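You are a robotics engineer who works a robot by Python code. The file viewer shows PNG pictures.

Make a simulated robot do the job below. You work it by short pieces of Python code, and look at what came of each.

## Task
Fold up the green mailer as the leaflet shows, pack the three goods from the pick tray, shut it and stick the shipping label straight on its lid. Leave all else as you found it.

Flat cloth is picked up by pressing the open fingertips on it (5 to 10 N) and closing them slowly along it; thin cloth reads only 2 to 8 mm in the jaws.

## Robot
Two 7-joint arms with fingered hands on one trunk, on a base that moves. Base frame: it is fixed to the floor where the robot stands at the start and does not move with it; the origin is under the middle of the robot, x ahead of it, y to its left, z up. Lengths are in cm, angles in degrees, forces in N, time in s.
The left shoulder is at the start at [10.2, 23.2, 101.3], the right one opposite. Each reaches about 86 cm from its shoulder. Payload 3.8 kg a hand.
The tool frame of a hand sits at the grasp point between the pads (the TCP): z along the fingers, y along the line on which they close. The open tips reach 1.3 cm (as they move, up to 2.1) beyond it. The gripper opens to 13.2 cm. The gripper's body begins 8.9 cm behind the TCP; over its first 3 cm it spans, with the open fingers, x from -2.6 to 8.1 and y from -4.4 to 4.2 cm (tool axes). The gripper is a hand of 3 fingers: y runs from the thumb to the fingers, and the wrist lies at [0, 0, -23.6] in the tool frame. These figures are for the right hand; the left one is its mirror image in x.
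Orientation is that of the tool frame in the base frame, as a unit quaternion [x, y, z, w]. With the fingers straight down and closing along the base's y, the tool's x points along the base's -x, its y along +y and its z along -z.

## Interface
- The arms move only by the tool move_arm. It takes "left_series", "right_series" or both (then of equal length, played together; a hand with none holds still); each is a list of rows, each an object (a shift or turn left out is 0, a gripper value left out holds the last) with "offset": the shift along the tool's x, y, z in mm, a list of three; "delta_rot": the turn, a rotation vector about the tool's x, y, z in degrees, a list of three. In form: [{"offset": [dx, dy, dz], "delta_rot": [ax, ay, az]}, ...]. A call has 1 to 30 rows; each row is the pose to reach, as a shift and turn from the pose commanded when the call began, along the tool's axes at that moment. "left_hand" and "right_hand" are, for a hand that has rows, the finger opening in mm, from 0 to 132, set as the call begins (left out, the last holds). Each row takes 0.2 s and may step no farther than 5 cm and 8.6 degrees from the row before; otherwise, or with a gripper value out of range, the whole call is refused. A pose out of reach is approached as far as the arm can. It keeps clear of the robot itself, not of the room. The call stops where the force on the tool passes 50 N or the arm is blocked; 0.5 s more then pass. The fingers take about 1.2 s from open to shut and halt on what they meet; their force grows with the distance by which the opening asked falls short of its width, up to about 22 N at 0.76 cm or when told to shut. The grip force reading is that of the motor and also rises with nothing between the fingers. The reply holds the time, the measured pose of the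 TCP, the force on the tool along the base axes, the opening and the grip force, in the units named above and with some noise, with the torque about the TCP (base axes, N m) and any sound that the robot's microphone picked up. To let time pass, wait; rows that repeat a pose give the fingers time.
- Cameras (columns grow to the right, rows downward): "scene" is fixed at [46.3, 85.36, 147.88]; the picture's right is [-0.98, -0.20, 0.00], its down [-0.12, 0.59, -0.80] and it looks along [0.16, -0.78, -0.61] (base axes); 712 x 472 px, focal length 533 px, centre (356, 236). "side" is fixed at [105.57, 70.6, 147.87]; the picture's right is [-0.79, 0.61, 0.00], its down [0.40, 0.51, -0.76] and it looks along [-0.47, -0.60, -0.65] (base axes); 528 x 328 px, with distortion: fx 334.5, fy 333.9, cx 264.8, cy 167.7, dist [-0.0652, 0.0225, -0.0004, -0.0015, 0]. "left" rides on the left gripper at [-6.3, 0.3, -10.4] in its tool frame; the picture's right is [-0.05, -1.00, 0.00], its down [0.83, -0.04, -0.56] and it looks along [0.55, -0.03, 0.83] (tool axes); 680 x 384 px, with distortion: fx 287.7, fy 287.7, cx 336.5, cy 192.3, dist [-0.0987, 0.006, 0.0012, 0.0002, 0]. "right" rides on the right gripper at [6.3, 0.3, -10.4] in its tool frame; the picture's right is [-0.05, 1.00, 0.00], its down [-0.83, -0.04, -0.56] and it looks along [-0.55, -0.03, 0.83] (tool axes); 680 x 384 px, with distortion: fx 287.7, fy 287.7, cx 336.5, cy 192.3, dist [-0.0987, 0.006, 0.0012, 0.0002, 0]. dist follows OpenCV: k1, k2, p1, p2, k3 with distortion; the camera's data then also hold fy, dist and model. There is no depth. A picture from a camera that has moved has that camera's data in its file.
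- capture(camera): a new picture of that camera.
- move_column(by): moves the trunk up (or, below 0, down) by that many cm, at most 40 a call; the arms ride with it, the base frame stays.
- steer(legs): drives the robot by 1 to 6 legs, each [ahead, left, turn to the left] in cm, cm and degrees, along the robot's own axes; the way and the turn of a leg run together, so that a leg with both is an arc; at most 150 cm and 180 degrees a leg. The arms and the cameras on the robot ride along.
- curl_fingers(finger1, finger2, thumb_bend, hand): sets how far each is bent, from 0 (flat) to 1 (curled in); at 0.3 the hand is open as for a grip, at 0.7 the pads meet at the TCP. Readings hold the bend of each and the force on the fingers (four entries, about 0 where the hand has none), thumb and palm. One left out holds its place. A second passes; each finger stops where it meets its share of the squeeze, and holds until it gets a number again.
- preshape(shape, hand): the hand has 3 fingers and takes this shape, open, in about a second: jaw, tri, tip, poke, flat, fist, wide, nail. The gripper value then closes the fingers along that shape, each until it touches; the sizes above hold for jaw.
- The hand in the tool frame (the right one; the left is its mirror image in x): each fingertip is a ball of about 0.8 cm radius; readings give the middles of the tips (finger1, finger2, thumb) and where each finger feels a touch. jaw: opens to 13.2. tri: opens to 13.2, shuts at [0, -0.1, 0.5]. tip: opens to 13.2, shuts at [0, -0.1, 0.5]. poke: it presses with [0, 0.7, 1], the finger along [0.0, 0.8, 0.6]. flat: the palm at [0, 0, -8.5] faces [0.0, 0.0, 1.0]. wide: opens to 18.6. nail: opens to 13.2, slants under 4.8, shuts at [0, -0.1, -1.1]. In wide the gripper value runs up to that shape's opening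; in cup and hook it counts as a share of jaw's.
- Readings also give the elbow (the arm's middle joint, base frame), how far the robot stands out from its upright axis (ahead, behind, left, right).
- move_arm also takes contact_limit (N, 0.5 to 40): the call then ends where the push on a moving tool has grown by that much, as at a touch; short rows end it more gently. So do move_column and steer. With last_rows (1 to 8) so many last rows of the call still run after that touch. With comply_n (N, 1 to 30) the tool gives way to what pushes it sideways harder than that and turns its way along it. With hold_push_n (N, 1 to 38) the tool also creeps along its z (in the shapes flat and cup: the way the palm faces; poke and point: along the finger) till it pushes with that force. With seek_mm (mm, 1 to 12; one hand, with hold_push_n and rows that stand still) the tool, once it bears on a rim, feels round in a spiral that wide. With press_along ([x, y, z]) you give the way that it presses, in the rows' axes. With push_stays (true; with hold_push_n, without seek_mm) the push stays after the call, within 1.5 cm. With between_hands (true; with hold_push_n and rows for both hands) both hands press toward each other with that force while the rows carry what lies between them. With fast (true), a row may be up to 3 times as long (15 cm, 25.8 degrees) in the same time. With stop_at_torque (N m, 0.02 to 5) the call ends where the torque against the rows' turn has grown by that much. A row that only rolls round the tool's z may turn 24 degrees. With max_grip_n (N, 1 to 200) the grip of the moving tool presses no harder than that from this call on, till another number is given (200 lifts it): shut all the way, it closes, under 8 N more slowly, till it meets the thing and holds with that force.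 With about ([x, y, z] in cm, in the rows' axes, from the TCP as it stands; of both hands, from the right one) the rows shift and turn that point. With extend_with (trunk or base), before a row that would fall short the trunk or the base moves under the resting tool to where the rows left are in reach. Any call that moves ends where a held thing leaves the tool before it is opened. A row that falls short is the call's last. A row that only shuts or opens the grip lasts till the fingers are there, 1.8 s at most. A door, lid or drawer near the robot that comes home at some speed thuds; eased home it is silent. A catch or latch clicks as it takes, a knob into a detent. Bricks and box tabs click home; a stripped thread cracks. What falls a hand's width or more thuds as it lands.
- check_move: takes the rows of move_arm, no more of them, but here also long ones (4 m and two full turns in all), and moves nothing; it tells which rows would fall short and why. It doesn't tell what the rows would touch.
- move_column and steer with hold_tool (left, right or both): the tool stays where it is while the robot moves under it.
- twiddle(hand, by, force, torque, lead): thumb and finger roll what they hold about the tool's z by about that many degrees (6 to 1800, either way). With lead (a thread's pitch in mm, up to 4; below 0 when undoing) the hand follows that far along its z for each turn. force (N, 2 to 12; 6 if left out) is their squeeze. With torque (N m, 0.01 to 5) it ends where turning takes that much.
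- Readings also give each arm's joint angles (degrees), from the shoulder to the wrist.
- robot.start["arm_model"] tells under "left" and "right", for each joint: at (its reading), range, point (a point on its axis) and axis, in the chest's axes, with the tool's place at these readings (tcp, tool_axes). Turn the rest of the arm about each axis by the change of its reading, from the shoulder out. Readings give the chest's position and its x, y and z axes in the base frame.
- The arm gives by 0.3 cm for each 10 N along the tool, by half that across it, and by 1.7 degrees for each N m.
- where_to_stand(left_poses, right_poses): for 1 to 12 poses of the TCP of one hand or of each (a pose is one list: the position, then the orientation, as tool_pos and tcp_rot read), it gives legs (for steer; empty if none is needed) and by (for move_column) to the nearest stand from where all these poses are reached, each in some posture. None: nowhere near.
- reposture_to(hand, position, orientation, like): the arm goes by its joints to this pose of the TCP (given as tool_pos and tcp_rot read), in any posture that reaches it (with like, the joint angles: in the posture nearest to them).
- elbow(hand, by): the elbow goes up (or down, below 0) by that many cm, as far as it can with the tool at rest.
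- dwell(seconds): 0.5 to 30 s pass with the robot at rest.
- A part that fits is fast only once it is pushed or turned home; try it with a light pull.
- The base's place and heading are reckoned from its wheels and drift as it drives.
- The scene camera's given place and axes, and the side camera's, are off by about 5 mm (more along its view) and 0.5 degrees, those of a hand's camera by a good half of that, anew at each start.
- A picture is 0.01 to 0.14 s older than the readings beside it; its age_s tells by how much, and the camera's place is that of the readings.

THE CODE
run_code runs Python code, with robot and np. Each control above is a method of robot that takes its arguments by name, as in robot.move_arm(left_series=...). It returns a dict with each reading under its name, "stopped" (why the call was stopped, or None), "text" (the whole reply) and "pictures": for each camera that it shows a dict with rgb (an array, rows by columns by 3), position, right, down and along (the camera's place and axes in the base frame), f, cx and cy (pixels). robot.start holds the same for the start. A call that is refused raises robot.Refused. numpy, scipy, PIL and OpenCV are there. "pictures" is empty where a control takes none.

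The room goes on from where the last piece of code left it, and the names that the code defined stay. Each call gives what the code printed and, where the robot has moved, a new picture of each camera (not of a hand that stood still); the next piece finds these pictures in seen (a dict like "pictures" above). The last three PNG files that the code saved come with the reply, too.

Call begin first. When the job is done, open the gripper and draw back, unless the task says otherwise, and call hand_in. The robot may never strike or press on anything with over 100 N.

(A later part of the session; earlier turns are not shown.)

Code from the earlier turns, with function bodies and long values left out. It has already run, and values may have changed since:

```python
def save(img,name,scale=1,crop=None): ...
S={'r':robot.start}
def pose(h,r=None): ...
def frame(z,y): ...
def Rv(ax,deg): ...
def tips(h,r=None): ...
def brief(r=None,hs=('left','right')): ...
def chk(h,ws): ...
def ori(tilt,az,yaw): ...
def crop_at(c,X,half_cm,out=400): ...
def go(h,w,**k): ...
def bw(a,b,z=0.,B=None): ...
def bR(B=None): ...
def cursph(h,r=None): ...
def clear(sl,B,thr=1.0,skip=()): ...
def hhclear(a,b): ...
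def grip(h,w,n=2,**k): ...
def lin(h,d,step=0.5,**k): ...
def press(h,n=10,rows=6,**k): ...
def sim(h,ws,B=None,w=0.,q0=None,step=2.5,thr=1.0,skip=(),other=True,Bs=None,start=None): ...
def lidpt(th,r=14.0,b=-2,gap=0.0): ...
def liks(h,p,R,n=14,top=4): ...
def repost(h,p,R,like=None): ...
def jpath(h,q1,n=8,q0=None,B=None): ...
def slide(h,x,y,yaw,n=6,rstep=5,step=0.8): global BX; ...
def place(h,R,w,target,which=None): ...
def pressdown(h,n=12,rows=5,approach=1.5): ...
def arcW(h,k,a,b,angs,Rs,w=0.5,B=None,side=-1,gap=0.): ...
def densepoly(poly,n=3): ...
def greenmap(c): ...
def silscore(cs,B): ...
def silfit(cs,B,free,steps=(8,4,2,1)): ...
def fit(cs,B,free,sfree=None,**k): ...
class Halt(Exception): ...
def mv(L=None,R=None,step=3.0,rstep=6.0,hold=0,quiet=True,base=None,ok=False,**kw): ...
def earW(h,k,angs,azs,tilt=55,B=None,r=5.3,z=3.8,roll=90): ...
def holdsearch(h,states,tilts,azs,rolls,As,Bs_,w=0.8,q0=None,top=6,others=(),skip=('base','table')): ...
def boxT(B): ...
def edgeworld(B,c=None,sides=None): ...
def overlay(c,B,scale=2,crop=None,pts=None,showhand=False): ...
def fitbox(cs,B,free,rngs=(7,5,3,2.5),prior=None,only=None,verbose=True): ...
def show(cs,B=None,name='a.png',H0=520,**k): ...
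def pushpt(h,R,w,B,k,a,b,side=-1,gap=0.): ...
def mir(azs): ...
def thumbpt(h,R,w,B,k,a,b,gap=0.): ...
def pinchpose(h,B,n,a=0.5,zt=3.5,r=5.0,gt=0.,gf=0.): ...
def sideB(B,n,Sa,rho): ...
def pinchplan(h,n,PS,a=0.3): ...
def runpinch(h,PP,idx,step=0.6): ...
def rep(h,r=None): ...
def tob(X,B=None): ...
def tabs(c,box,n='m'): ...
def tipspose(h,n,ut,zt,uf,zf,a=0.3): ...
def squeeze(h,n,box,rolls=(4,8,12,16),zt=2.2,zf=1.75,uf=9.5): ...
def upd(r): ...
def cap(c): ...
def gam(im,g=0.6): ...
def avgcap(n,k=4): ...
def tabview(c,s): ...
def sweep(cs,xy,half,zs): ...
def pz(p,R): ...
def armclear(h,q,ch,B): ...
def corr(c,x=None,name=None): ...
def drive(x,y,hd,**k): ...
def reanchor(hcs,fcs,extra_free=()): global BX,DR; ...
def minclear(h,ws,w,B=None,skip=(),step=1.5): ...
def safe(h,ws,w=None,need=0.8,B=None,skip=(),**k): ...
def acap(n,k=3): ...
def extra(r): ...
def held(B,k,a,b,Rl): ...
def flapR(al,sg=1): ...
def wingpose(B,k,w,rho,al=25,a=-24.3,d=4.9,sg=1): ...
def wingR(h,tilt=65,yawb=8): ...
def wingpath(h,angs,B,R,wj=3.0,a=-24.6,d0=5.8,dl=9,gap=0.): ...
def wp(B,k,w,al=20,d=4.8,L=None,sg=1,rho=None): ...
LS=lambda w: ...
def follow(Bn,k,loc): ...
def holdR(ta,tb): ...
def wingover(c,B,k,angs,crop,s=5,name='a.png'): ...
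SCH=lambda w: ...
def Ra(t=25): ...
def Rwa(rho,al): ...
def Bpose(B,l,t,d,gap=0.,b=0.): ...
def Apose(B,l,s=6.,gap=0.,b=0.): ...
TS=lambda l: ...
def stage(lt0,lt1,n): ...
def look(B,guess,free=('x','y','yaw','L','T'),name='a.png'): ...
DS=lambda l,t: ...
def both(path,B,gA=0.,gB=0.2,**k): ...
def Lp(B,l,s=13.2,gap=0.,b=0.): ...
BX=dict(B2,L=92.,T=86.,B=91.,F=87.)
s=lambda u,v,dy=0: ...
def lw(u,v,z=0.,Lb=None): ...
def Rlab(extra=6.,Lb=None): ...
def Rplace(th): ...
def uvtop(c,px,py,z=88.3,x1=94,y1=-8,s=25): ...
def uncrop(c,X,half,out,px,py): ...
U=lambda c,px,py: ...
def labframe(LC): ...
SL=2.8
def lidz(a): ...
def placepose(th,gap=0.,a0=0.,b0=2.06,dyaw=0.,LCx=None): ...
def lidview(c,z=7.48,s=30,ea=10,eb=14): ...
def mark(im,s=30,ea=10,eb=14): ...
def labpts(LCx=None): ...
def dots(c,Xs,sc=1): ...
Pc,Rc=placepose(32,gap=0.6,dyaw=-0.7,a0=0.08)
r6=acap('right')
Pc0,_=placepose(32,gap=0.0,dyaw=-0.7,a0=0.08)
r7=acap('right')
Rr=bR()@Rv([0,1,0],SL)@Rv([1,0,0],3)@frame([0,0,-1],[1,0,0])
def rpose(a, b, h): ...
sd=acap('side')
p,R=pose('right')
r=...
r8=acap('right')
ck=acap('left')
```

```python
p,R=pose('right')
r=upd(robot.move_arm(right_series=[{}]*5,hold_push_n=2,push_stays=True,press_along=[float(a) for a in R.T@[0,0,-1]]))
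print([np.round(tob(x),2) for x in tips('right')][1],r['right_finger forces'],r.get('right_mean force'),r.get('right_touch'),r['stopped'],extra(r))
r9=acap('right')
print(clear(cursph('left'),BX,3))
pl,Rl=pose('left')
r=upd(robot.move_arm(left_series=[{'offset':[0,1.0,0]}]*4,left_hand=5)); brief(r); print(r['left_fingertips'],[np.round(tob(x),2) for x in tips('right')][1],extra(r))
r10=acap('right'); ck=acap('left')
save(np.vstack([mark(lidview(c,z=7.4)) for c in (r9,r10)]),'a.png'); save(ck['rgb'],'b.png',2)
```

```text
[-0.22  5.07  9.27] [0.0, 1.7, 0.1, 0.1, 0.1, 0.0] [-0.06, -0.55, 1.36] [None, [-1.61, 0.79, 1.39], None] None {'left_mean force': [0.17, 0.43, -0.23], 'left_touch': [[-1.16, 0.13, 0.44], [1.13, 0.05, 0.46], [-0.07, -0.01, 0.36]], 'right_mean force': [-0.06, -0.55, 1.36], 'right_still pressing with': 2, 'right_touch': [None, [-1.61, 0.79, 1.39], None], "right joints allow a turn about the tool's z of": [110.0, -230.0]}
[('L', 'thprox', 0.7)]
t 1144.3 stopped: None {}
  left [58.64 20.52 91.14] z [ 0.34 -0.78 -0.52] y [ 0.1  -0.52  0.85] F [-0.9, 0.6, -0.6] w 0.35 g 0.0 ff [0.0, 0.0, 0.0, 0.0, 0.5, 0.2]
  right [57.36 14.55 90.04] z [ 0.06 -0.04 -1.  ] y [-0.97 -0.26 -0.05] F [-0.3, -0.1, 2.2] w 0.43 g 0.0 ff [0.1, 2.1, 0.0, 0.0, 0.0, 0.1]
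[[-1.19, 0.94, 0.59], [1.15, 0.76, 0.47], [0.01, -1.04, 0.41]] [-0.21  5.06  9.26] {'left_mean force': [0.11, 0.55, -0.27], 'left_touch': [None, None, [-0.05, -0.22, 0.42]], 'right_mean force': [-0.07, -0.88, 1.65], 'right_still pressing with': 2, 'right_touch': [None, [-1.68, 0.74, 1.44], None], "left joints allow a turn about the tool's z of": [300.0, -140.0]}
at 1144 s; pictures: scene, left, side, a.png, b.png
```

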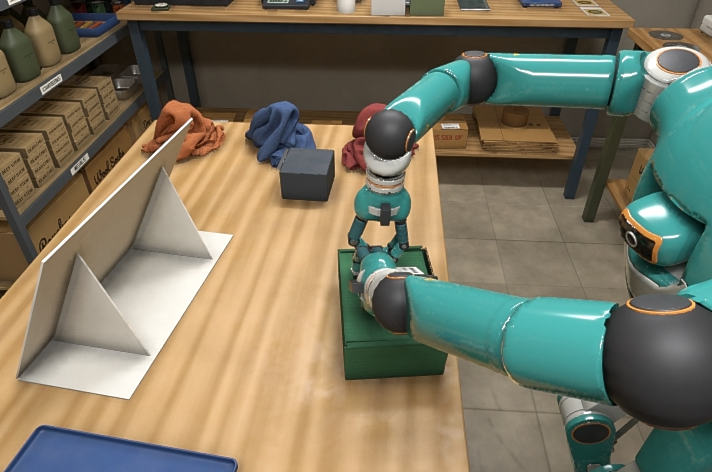

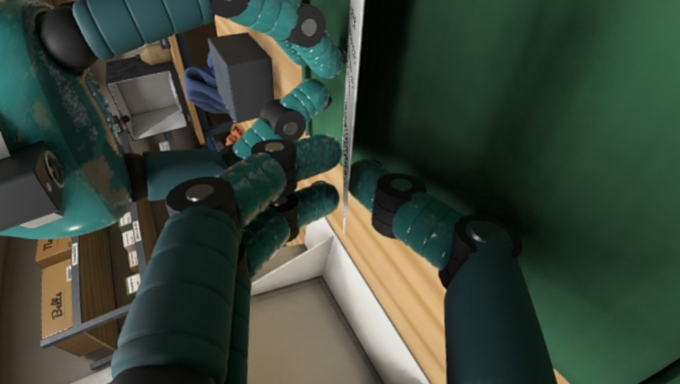

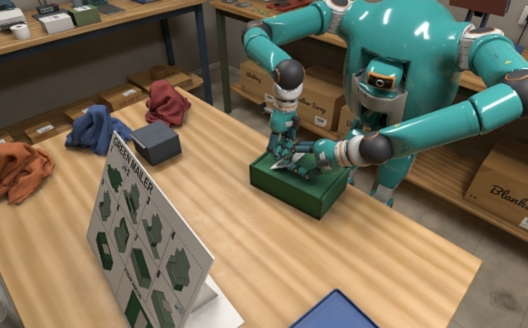

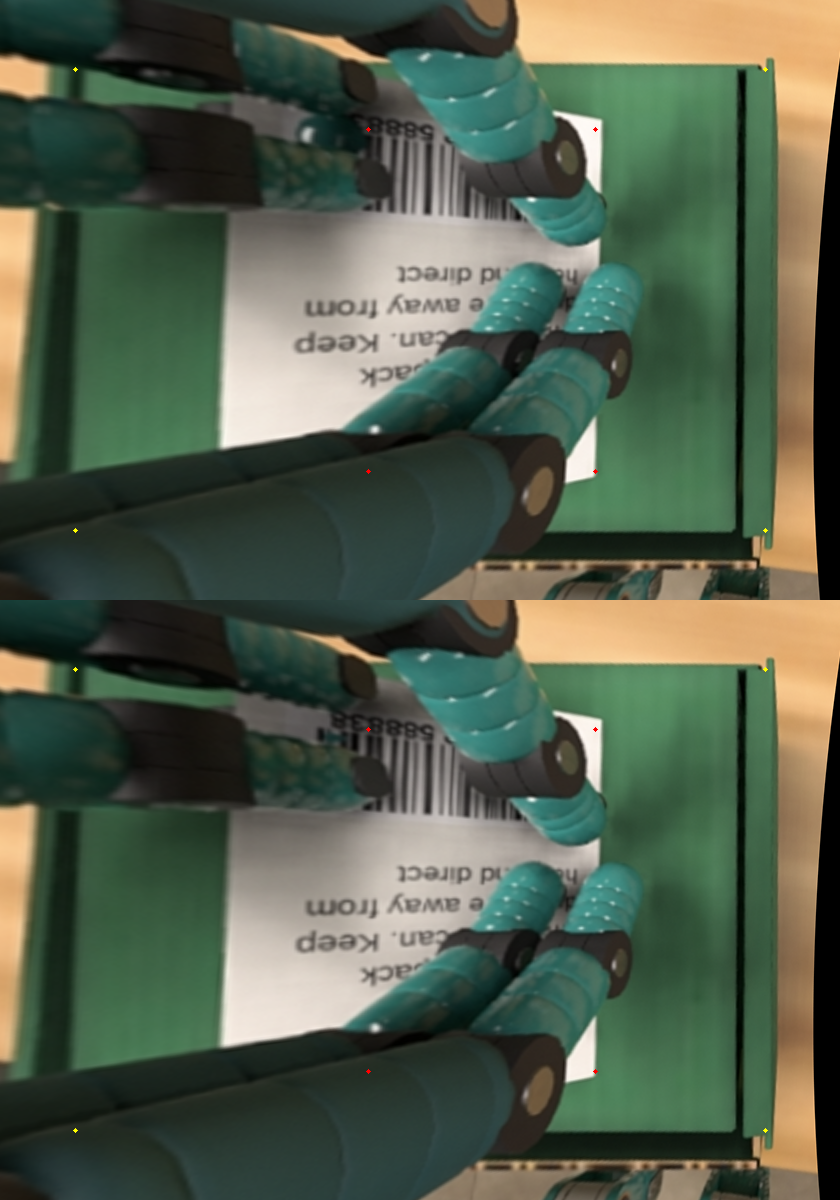

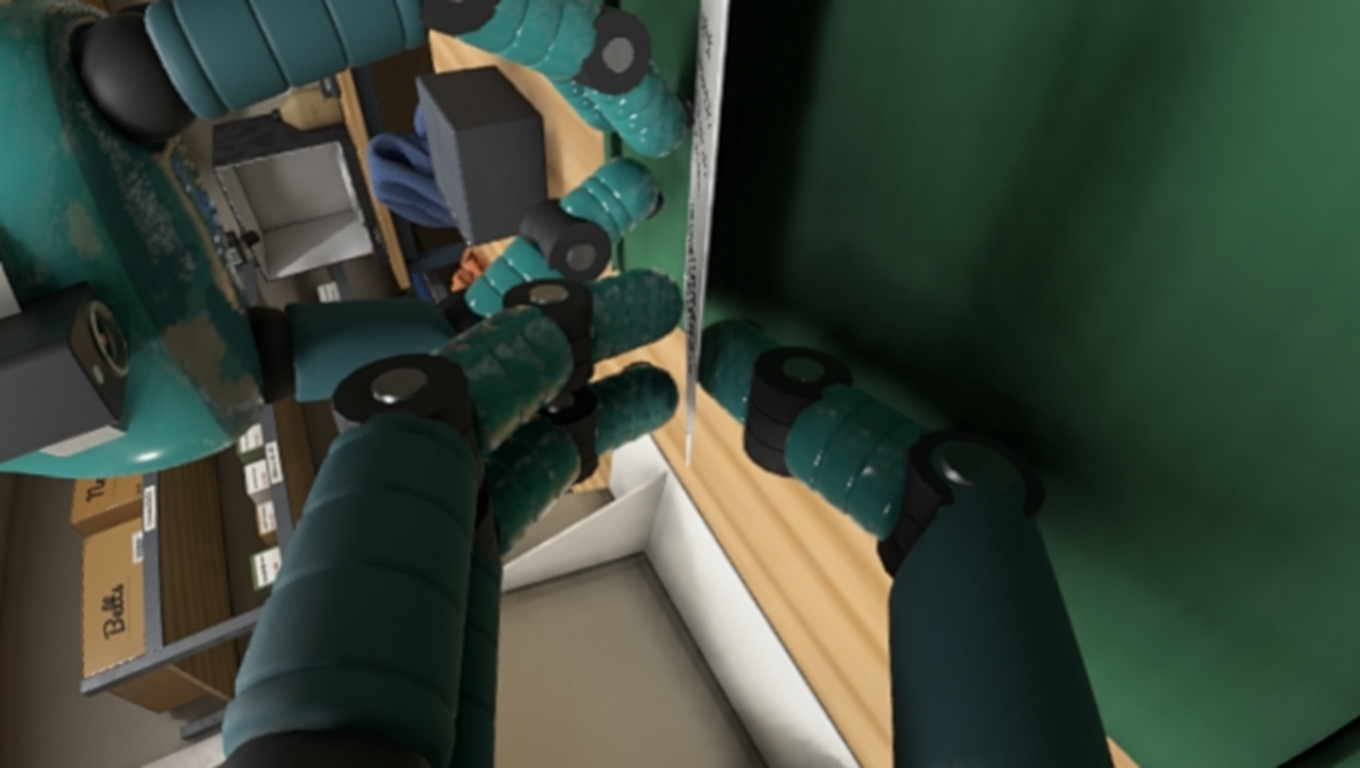

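```python
tt=np.array([0,-1.3,0.4]); print([np.round(tob(x),2) for x in tips('left')])
t0=tob(tips('left')[2])
def thpose(th,b,h):
    _,R=placepose(th,0,dyaw=-0.7); return bw(t0[0],b,lidz(t0[0])+h)-R@tt,R
h0=t0[2]-lidz(t0[0]); print(h0)
W=[thpose(37,t0[1]-0.5,h0-0.35),thpose(41,t0[1]-1.2,1.65),thpose(43,-1.6,1.45),thpose(43,-2.4,1.4),thpose(43,-4,1.5)]
sim('left',W,w=1.0,thr=2); print(chk('left',W))
for i,w in enumerate(W[:2]):
    r=go('left',w,step=0.25,rstep=1.2,hold=1,left_hand=10)
    print(i,np.round(tob(tips('left')[2]),2),r['left_finger forces'],r['left_force'],'R',np.round(tob(tips('right')[1]),2),r['right_finger forces'],r.get('right_still pressing with'),r.get('heard'))
r10=acap('right'); ck=acap('left')
save(mark(lidview(r10,z=7.4)),'a.png'); save(ck['rgb'],'b.png',2)
```

```text
[array([-2.9 ,  1.83, 11.38]), array([-5.21,  1.44, 11.52]), array([-4.15,  0.53,  9.92])]
2.2328264033425427
0 [58.6 20.7 91. ] err 0.0 margin 36 [ 113   53 -111   91   -8   18   92] {'L': ('thprox', 0.9)} ('f2mid', 'thprox', 2.5)
1 [58.4 21.3 90.7] err 0.0 margin 31 [ 118   52 -115   91  -10   18   96] {'L': ('thtip', 0.7)} ('f2mid', 'thprox', 2.9)
2 [58.2 22.2 90.5] err 0.0 margin 29 [ 119   52 -117   92  -12   18   98] {'L': ('thtip', 0.5)} ('f2mid', 'thprox', 3.7)
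3 [58.  23.  90.4] err 0.0 margin 30 [ 119   54 -117   92  -14   19   99] {'L': ('thtip', 0.5)} 
4 [57.6 24.5 90.5] err 0.0 margin 31 [ 118   56 -116   93  -16   20   99] {'L': ('thtip', 0.6), 'Wm': ('thprox', 1.6), 'Sm': ('thprox', 1.9), 'Rm': ('thprox', 1.3), 'Im': ('thprox', 1.3)} 
every row is in reach
left fingertips at the last pose, as now bent (base frame): [[56.7, 23.3, 90.8], [58.9, 24.1, 91.0], [57.5, 25.0, 89.6]]
0 [-4.29 -0.19  9.65] [0.1, 0.0, 0.0, 0.0, 0.1, 0.0] [-0.5, 0.3, 0.3] R [-0.2   4.98  9.09] [0.1, 0.7, 0.1, 0.0, 0.0, 0.0] 2 None
1 [-4.02 -0.69  8.95] [0.0, 0.1, 0.0, 0.1, 0.1, 0.1] [0.4, -0.7, 0.1] R [-0.36  5.09  8.88] [0.1, 0.4, 0.0, 0.1, 0.0, 0.2] 2 None
at 1147 s; pictures: scene, right, left, side, a.png, b.png
```

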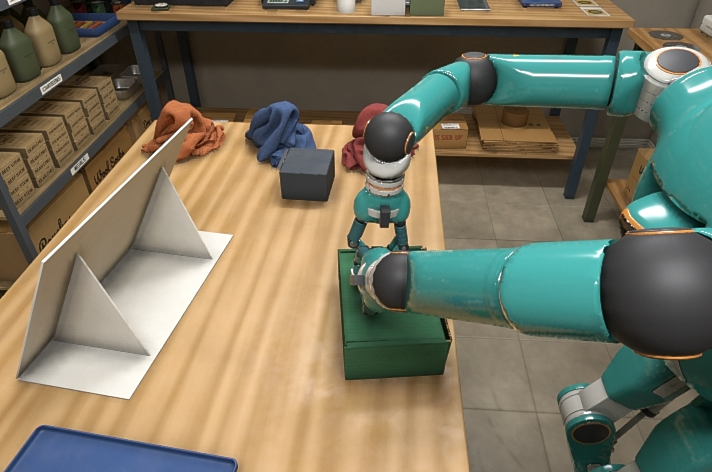

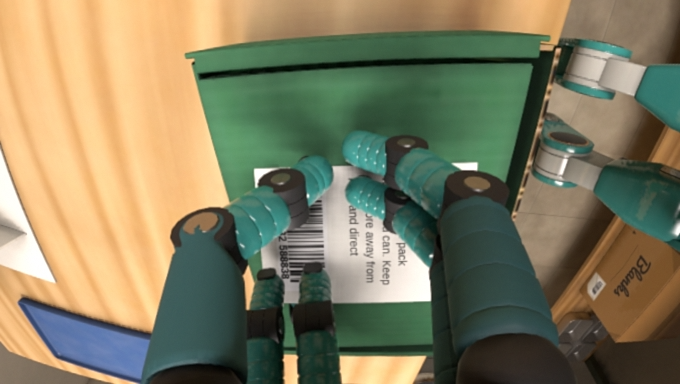

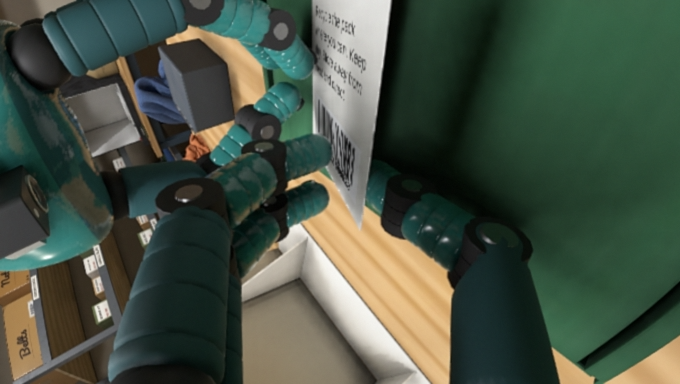

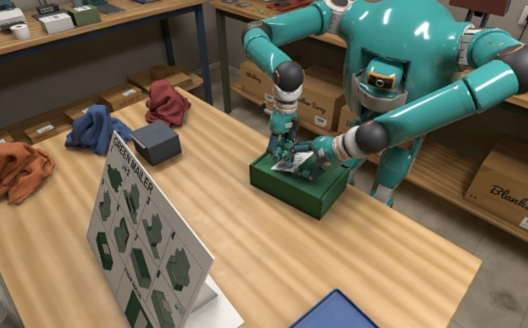

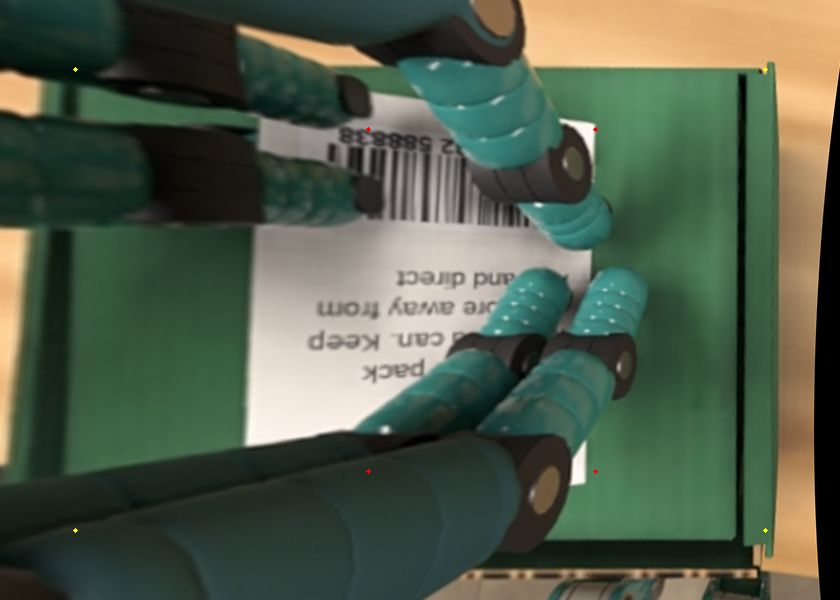

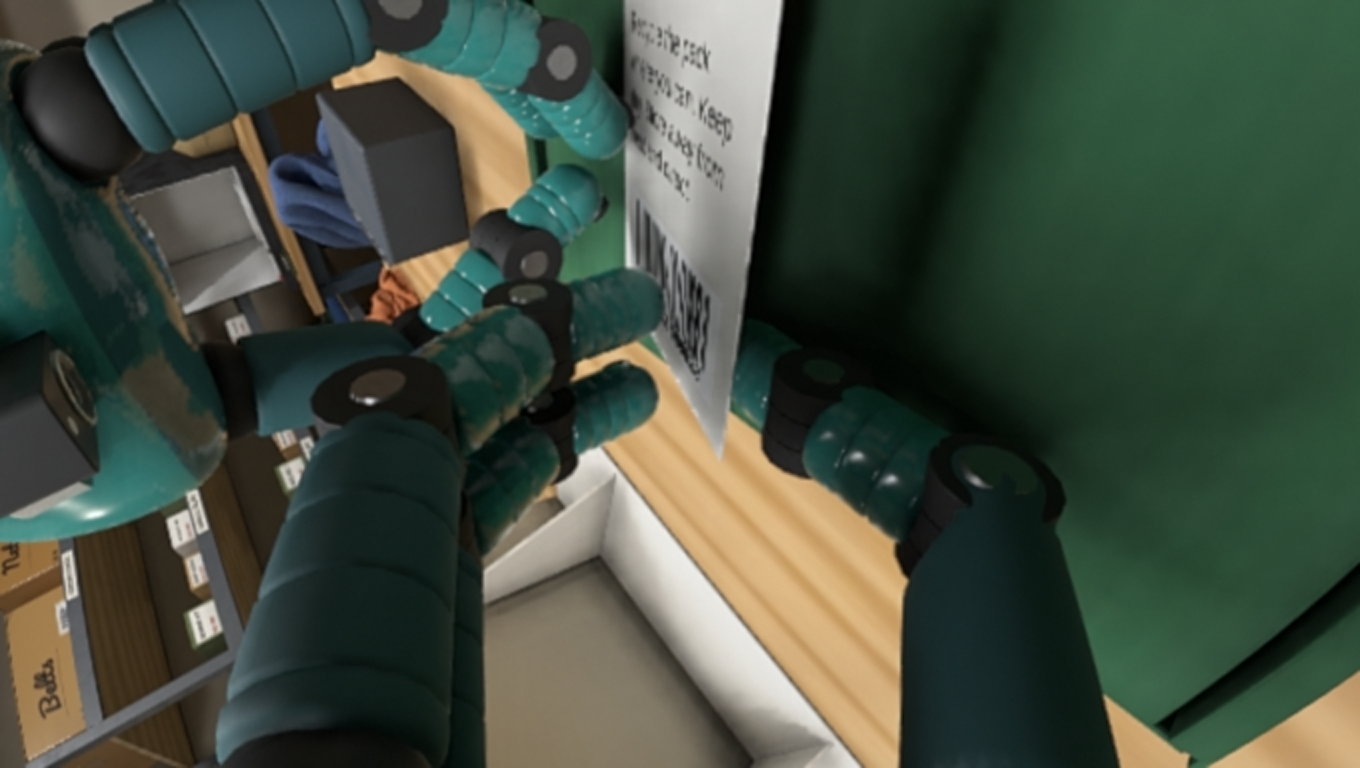

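```python
for i,w in enumerate(W[2:4]):
    r=go('left',w,step=0.15,rstep=1.2,hold=2)
    print(i,np.round(tob(tips('left')[2]),2),r['left_finger forces'],r['left_force'],'R',np.round(tob(tips('right')[1]),2),r['right_finger forces'],r.get('right_touch'),r.get('right_still pressing with'),r.get('heard'))
r11=acap('right'); ck=acap('left')
save(mark(lidview(r11,z=7.4)),'a.png'); save(ck['rgb'],'b.png',2)
```

```text
0 [-4.05 -1.54  9.14] [0.0, 0.0, 0.0, 0.0, 0.2, 0.0] [-0.6, 0.5, -0.1] R [-0.44  4.99  8.82] [0.1, 1.5, 0.1, 0.0, 0.0, 0.1] [None, [-1.61, 0.8, 1.36], None] 2 None
1 [-4.26 -2.62  8.92] [0.1, 0.0, 0.0, 0.1, 0.0, 0.1] [-0.1, -0.6, -0.7] R [-0.33  5.01  8.41] [0.1, 0.1, 0.0, 0.0, 0.1, 0.0] None 2 None
at 1151 s; pictures: scene, left, side, a.png, b.png
```

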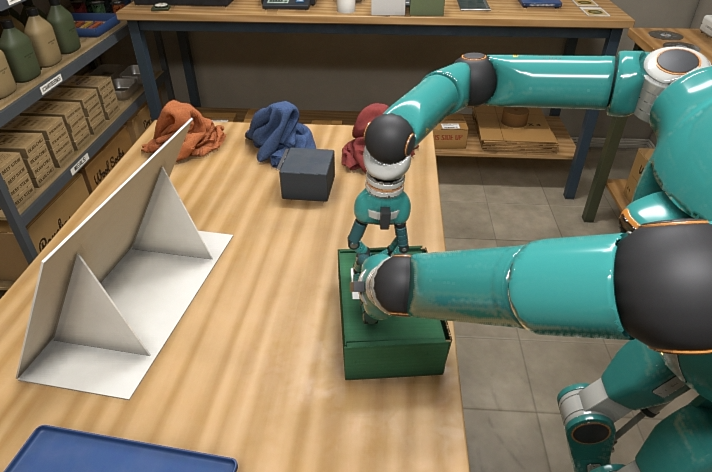

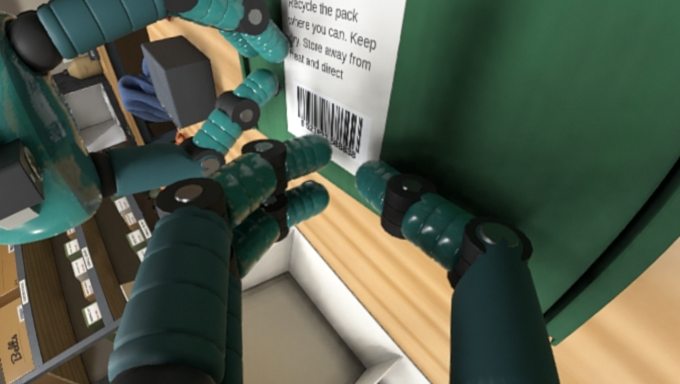

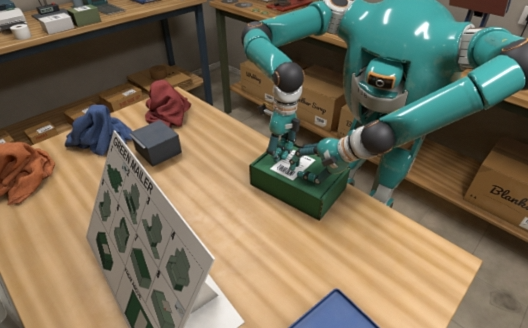

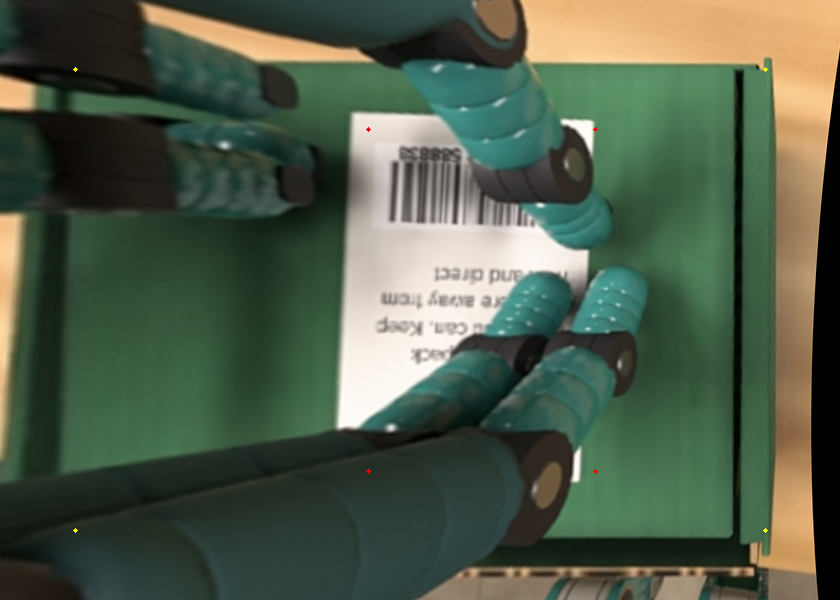

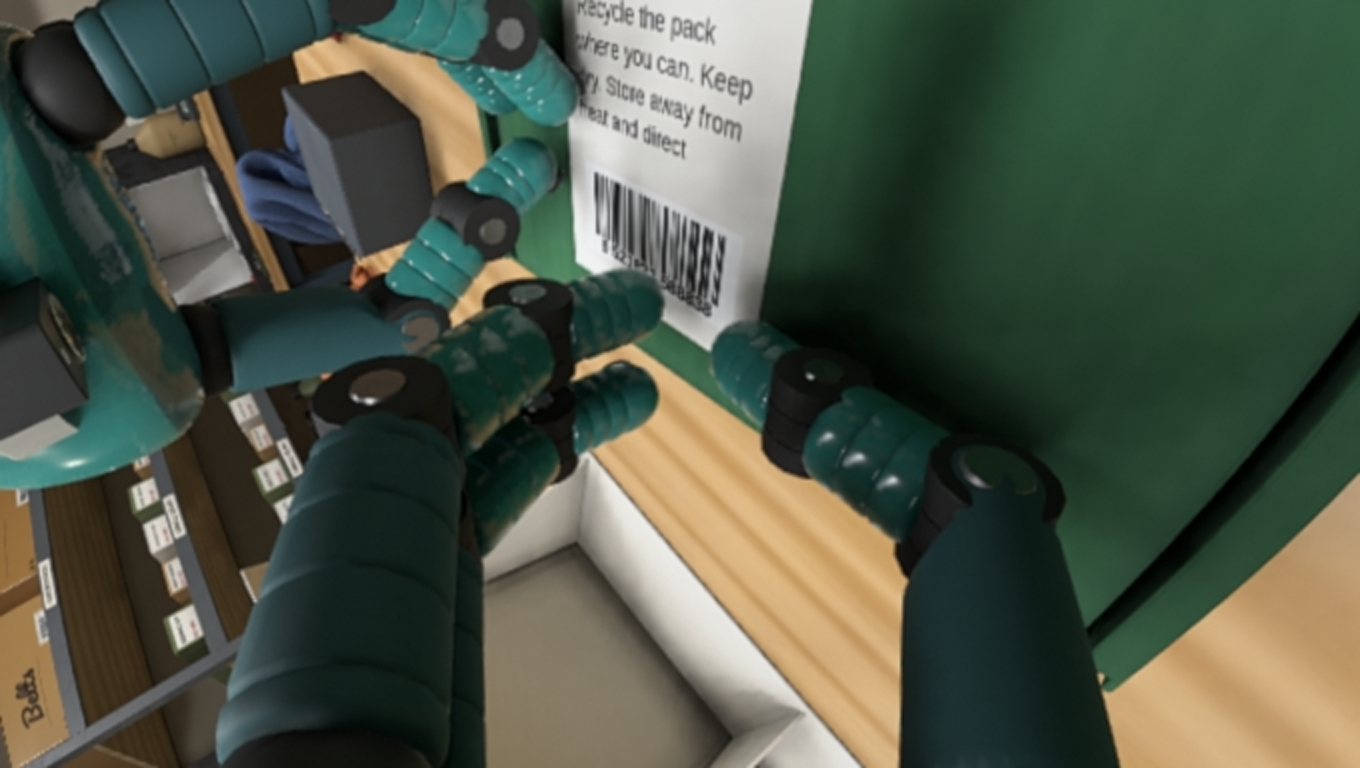

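```python
r=upd(robot.dwell(seconds=0.5)); print(np.round(tob(tips('right')[1]),2),r['right_finger forces'],r.get('right_touch'))
pr,Rr_=pose('right'); pl,Rl=pose('left')
mv(L=(pl+[-0.5,2.5,3.0],Rl),R=(pr+[0,0,3.0],Rr_),step=1)
safe('left',(pl+[-2,12,9],Rl))
safe('right',[(bw(0,6,18),Rr_),(np.array([53,18,99.]),ori(25,15,285))],w=13); grip('right',130,n=3)
r12=acap('right',5); save(mark(lidview(r12,z=7.45,s=45),s=45),'a.png')
```

```text
[-0.41  5.07  8.44] [0.1, 0.1, 0.0, 0.1, 0.1, 0.0] None
at 1159 s; pictures: scene, right, left, side, a.png
```

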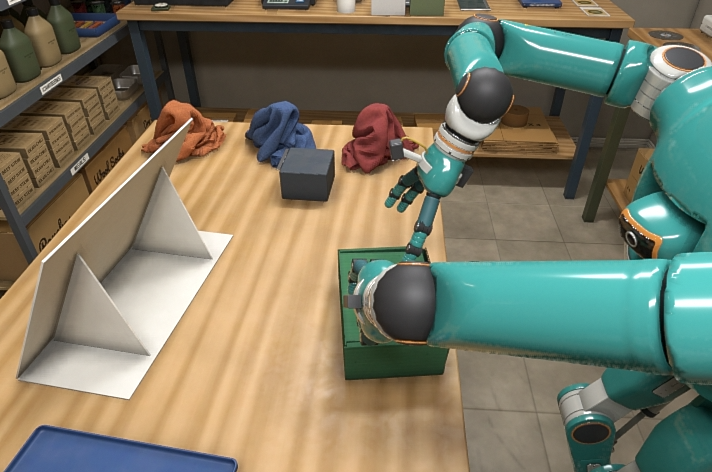

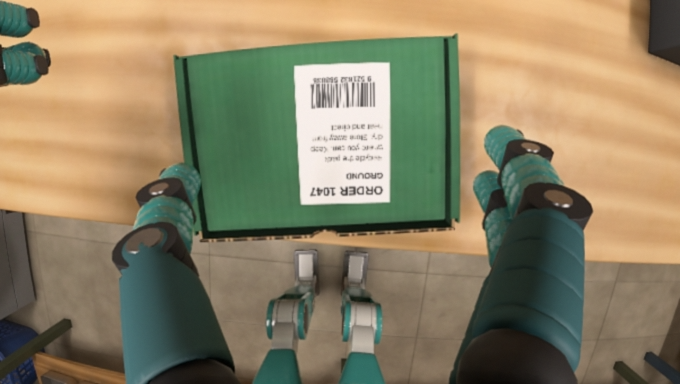

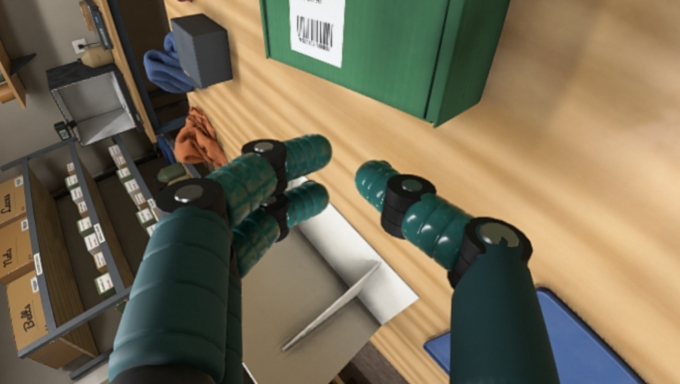

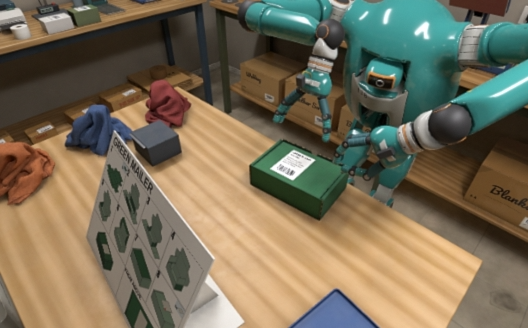

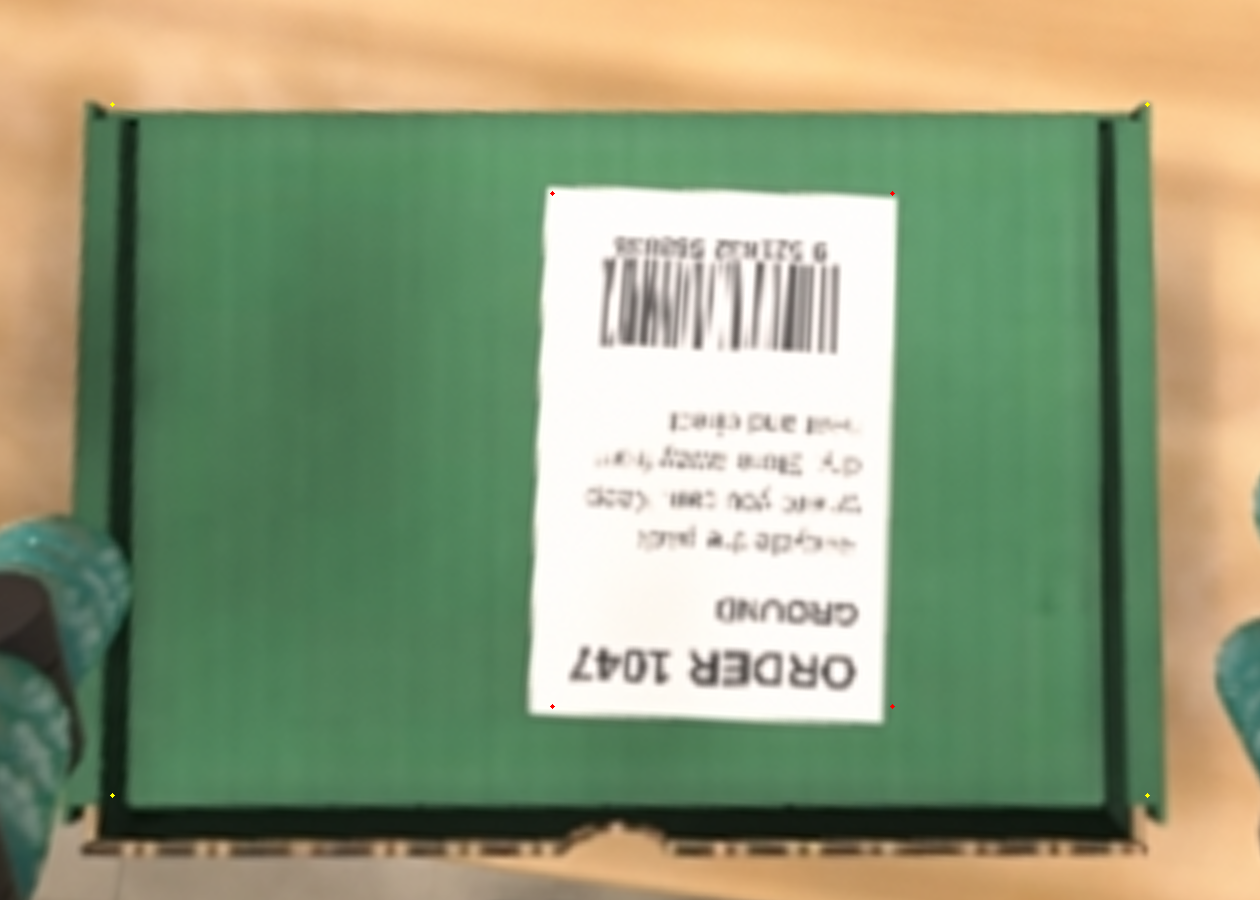

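```python
Rr=bR()@Rv([0,1,0],SL)@frame([0,0,-1],[1,0,0])
safe('right',(bw(0,1.9,15),Rr),w=0.4); grip('right',4,n=9); print(S['r']['right_fingertips'])
def dab(a,b,N=6,rows=7):
    safe('right',(bw(a,b,lidz(a)+3.2),Rr),step=2,need=0.5)
    r=go('right',(bw(a,b,lidz(a)+1.0),Rr),step=0.3,contact_limit=2.0,hold=1) 
    p,R=pose('right')
    r=upd(robot.move_arm(right_series=[{}]*rows,hold_push_n=N,press_along=[float(x) for x in R.T@[0,0,-1]]))
    print((a,b),'tcp',np.round(tob(pose('right')[0]),2),'F',r['right_force'],r['right_finger forces'],r['stopped'],r.get('heard'))
    c=acap('right',1)
    p,R=pose('right'); go('right',(p+[0,0,2.5],R),step=0.8)
    return c
c=dab(0,1.9,7,10); save(c['rgb'],'a.png',2)
```

```text
[[1.16, 0.94, 0.62], [-1.18, 0.98, 0.49], [0.04, -1.16, 0.4]]
   note: {'stopped in row 8 (right hand)': "the force on the tool changed by as much as was asked; the commanded pose now lies on the row's line, as far along as the tool got"}
t 1168.0 stopped: stopped in row 8 (right hand): the force on the tool changed by as much as was asked; the commanded pose now lies on the row's line, as far along as the tool got {}
  right [55.09 18.23 89.06] z [ 0.04  0.01 -1.  ] y [-0.96 -0.26 -0.05] F [-0.3, 0.0, 0.4] w 0.27 g 0.1 ff [0.4, 0.1, 0.0, 0.1, 0.0, 0.1]
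(0, 1.9) tcp [-0.01  1.9   8.9 ] F [-0.3, -1.2, 7.6] [0.8, 4.7, 0.0, 0.1, 2.0, 0.0] None None
at 1172 s; pictures: scene, right, side, a.png
```

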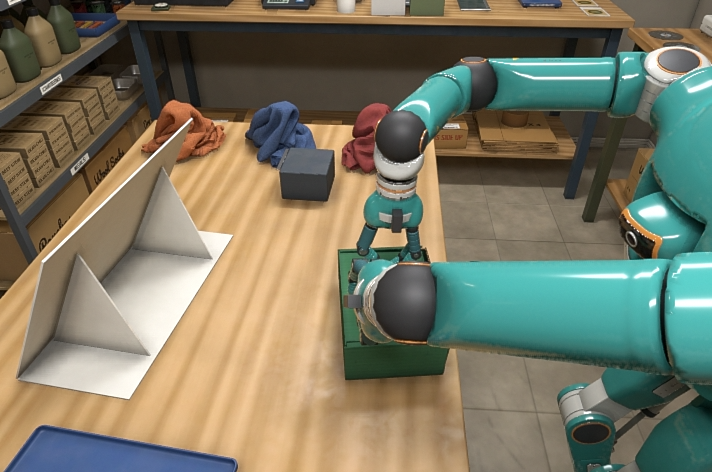

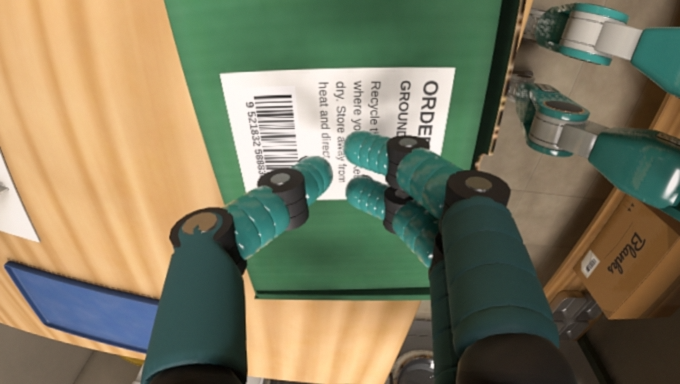

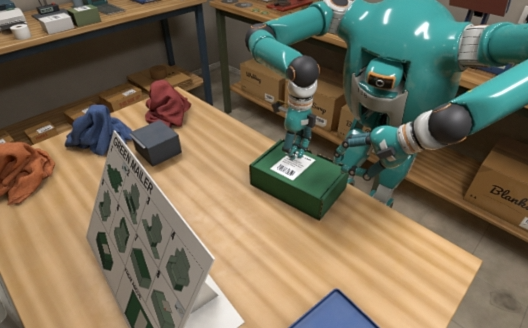

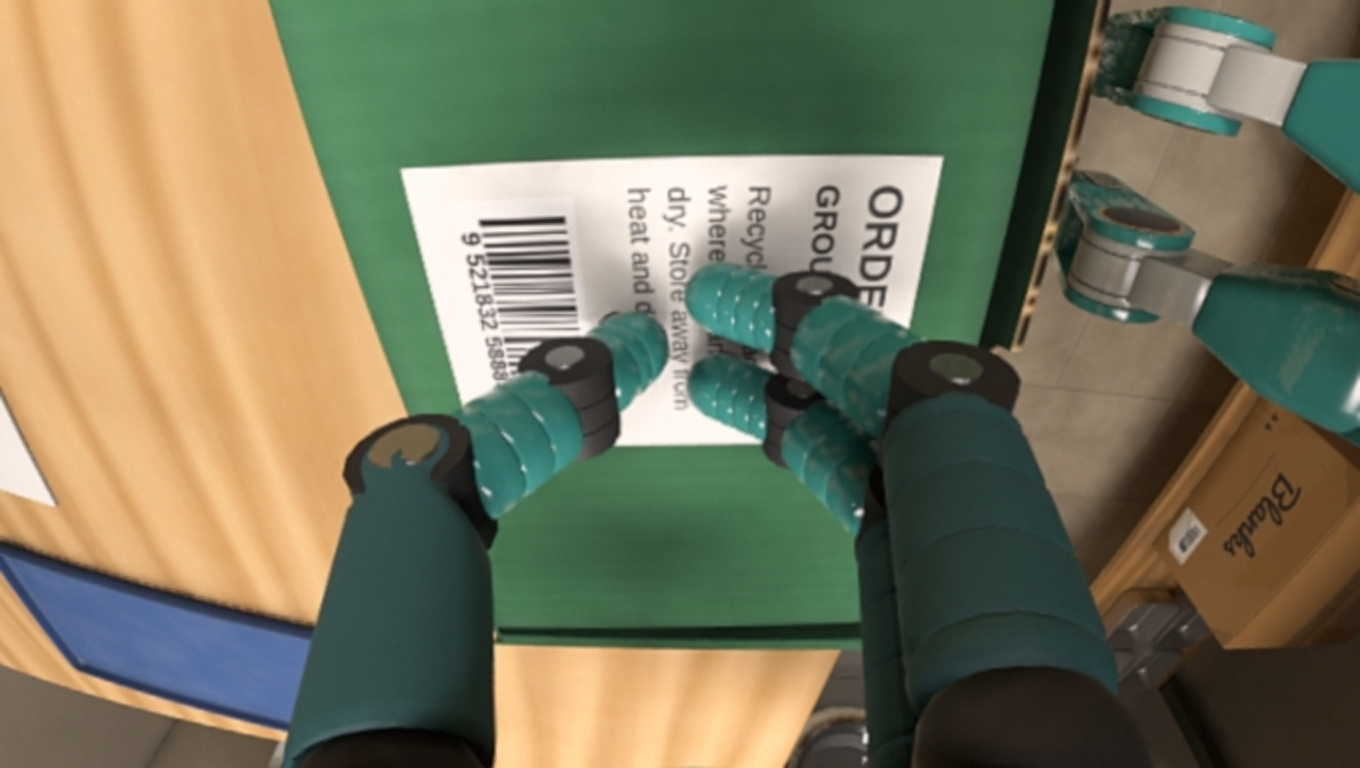

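```python
for a,b in ((-3.7,3.7),(0,3.6),(3.8,3.5),(3.8,0.1),(0,0.2),(-3.7,0.3)):
    dab(a,b,6,7)
safe('right',[(bw(0,4,18),Rr),(np.array([53,18,99.]),ori(25,15,285))],w=13); grip('right',130,n=3)
r13=acap('right',5); save(np.vstack([mark(lidview(c,z=7.45)) for c in (r12,r13)]),'a.png')
```

```text
note: {'stopped in row 9 (right hand)': "the force on the tool changed by as much as was asked; the commanded pose now lies on the row's line, as far along as the tool got"}
t 1174.8 stopped: stopped in row 9 (right hand): the force on the tool changed by as much as was asked; the commanded pose now lies on the row's line, as far along as the tool got {}
  right [58.95 17.5  89.24] z [ 0.05  0.02 -1.  ] y [-0.96 -0.26 -0.06] F [0.4, -0.8, 0.7] w 0.44 g 0.1 ff [0.0, 0.5, 0.1, 0.0, 0.1, 0.0]
(-3.7, 3.7) tcp [-3.52  3.72  9.07] F [0.0, -1.1, 4.4] [2.9, 1.4, 0.1, 0.0, 0.0, 0.0] None None
   note: {'stopped in row 8 (right hand)': "the force on the tool changed by as much as was asked; the commanded pose now lies on the row's line, as far along as the tool got"}
t 1181.0 stopped: stopped in row 8 (right hand): the force on the tool changed by as much as was asked; the commanded pose now lies on the row's line, as far along as the tool got {}
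  right [55.43 16.69 89.05] z [ 0.04  0.02 -1.  ] y [-0.96 -0.26 -0.05] F [-0.3, -0.5, -0.3] w 0.52 g 0.1 ff [0.1, 0.1, 0.0, 0.0, 0.0, 0.0]
(0, 3.6) tcp [-0.05  3.67  8.89] F [0.1, -0.3, 7.0] [5.6, 1.4, 0.0, 0.0, 0.1, 0.1] None None
   note: {'stopped in row 8 (right hand)': "the force on the tool changed by as much as was asked; the commanded pose now lies on the row's line, as far along as the tool got"}
t 1186.9 stopped: stopped in row 8 (right hand): the force on the tool changed by as much as was asked; the commanded pose now lies on the row's line, as far along as the tool got {}
  right [51.76 15.9  88.91] z [ 0.05  0.01 -1.  ] y [-0.96 -0.26 -0.05] F [0.3, -0.1, -0.2] w 0.48 g 0.1 ff [0.0, 0.2, 0.0, 0.0, 0.1, 0.0]
(3.8, 3.5) tcp [3.8  3.41 8.73] F [-0.1, -0.7, 6.2] [1.1, 2.6, 0.1, 0.1, 2.7, 0.1] None None
   note: {'stopped in row 7 (right hand)': "the force on the tool changed by as much as was asked; the commanded pose now lies on the row's line, as far along as the tool got"}
t 1192.5 stopped: stopped in row 7 (right hand): the force on the tool changed by as much as was asked; the commanded pose now lies on the row's line, as far along as the tool got {}
  right [51.   19.05 89.01] z [ 0.05  0.01 -1.  ] y [-0.97 -0.25 -0.05] F [0.1, -0.4, 0.4] w 0.4 g 0.1 ff [0.3, 0.3, 0.0, 0.0, 0.1, 0.0]
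(3.8, 0.1) tcp [3.73 0.15 8.86] F [-1.1, -1.0, 4.4] [4.3, 0.2, 0.0, 0.0, 0.6, 0.1] None None
   note: {'stopped in row 8 (right hand)': "the force on the tool changed by as much as was asked; the commanded pose now lies on the row's line, as far along as the tool got"}
t 1198.7 stopped: stopped in row 8 (right hand): the force on the tool changed by as much as was asked; the commanded pose now lies on the row's line, as far along as the tool got {}
  right [54.51 19.95 89.13] z [ 0.05  0.01 -1.  ] y [-0.96 -0.26 -0.05] F [-0.9, -0.4, -0.1] w 0.33 g 0.0 ff [0.4, 0.1, 0.0, 0.0, 0.0, 0.0]
(0, 0.2) tcp [0.12 0.2  8.95] F [-1.4, -1.6, 7.3] [1.3, 5.5, 0.0, 0.0, 0.0, 0.0] None None
   note: {'stopped in row 9 (right hand)': "the force on the tool changed by as much as was asked; the commanded pose now lies on the row's line, as far along as the tool got"}
t 1204.6 stopped: stopped in row 9 (right hand): the force on the tool changed by as much as was asked; the commanded pose now lies on the row's line, as far along as the tool got {}
  right [58.24 20.94 89.14] z [ 0.05  0.01 -1.  ] y [-0.96 -0.26 -0.05] F [-0.6, 0.3, 0.4] w 0.52 g 0.0 ff [0.1, 0.0, 0.1, 0.1, 0.0, 0.1]
(-3.7, 0.3) tcp [-3.79  0.23  9.03] F [-1.4, -0.3, 5.7] [3.6, 2.0, 0.0, 0.1, 0.1, 0.0] None None
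at 1213 s; pictures: scene, right, side, a.png
```

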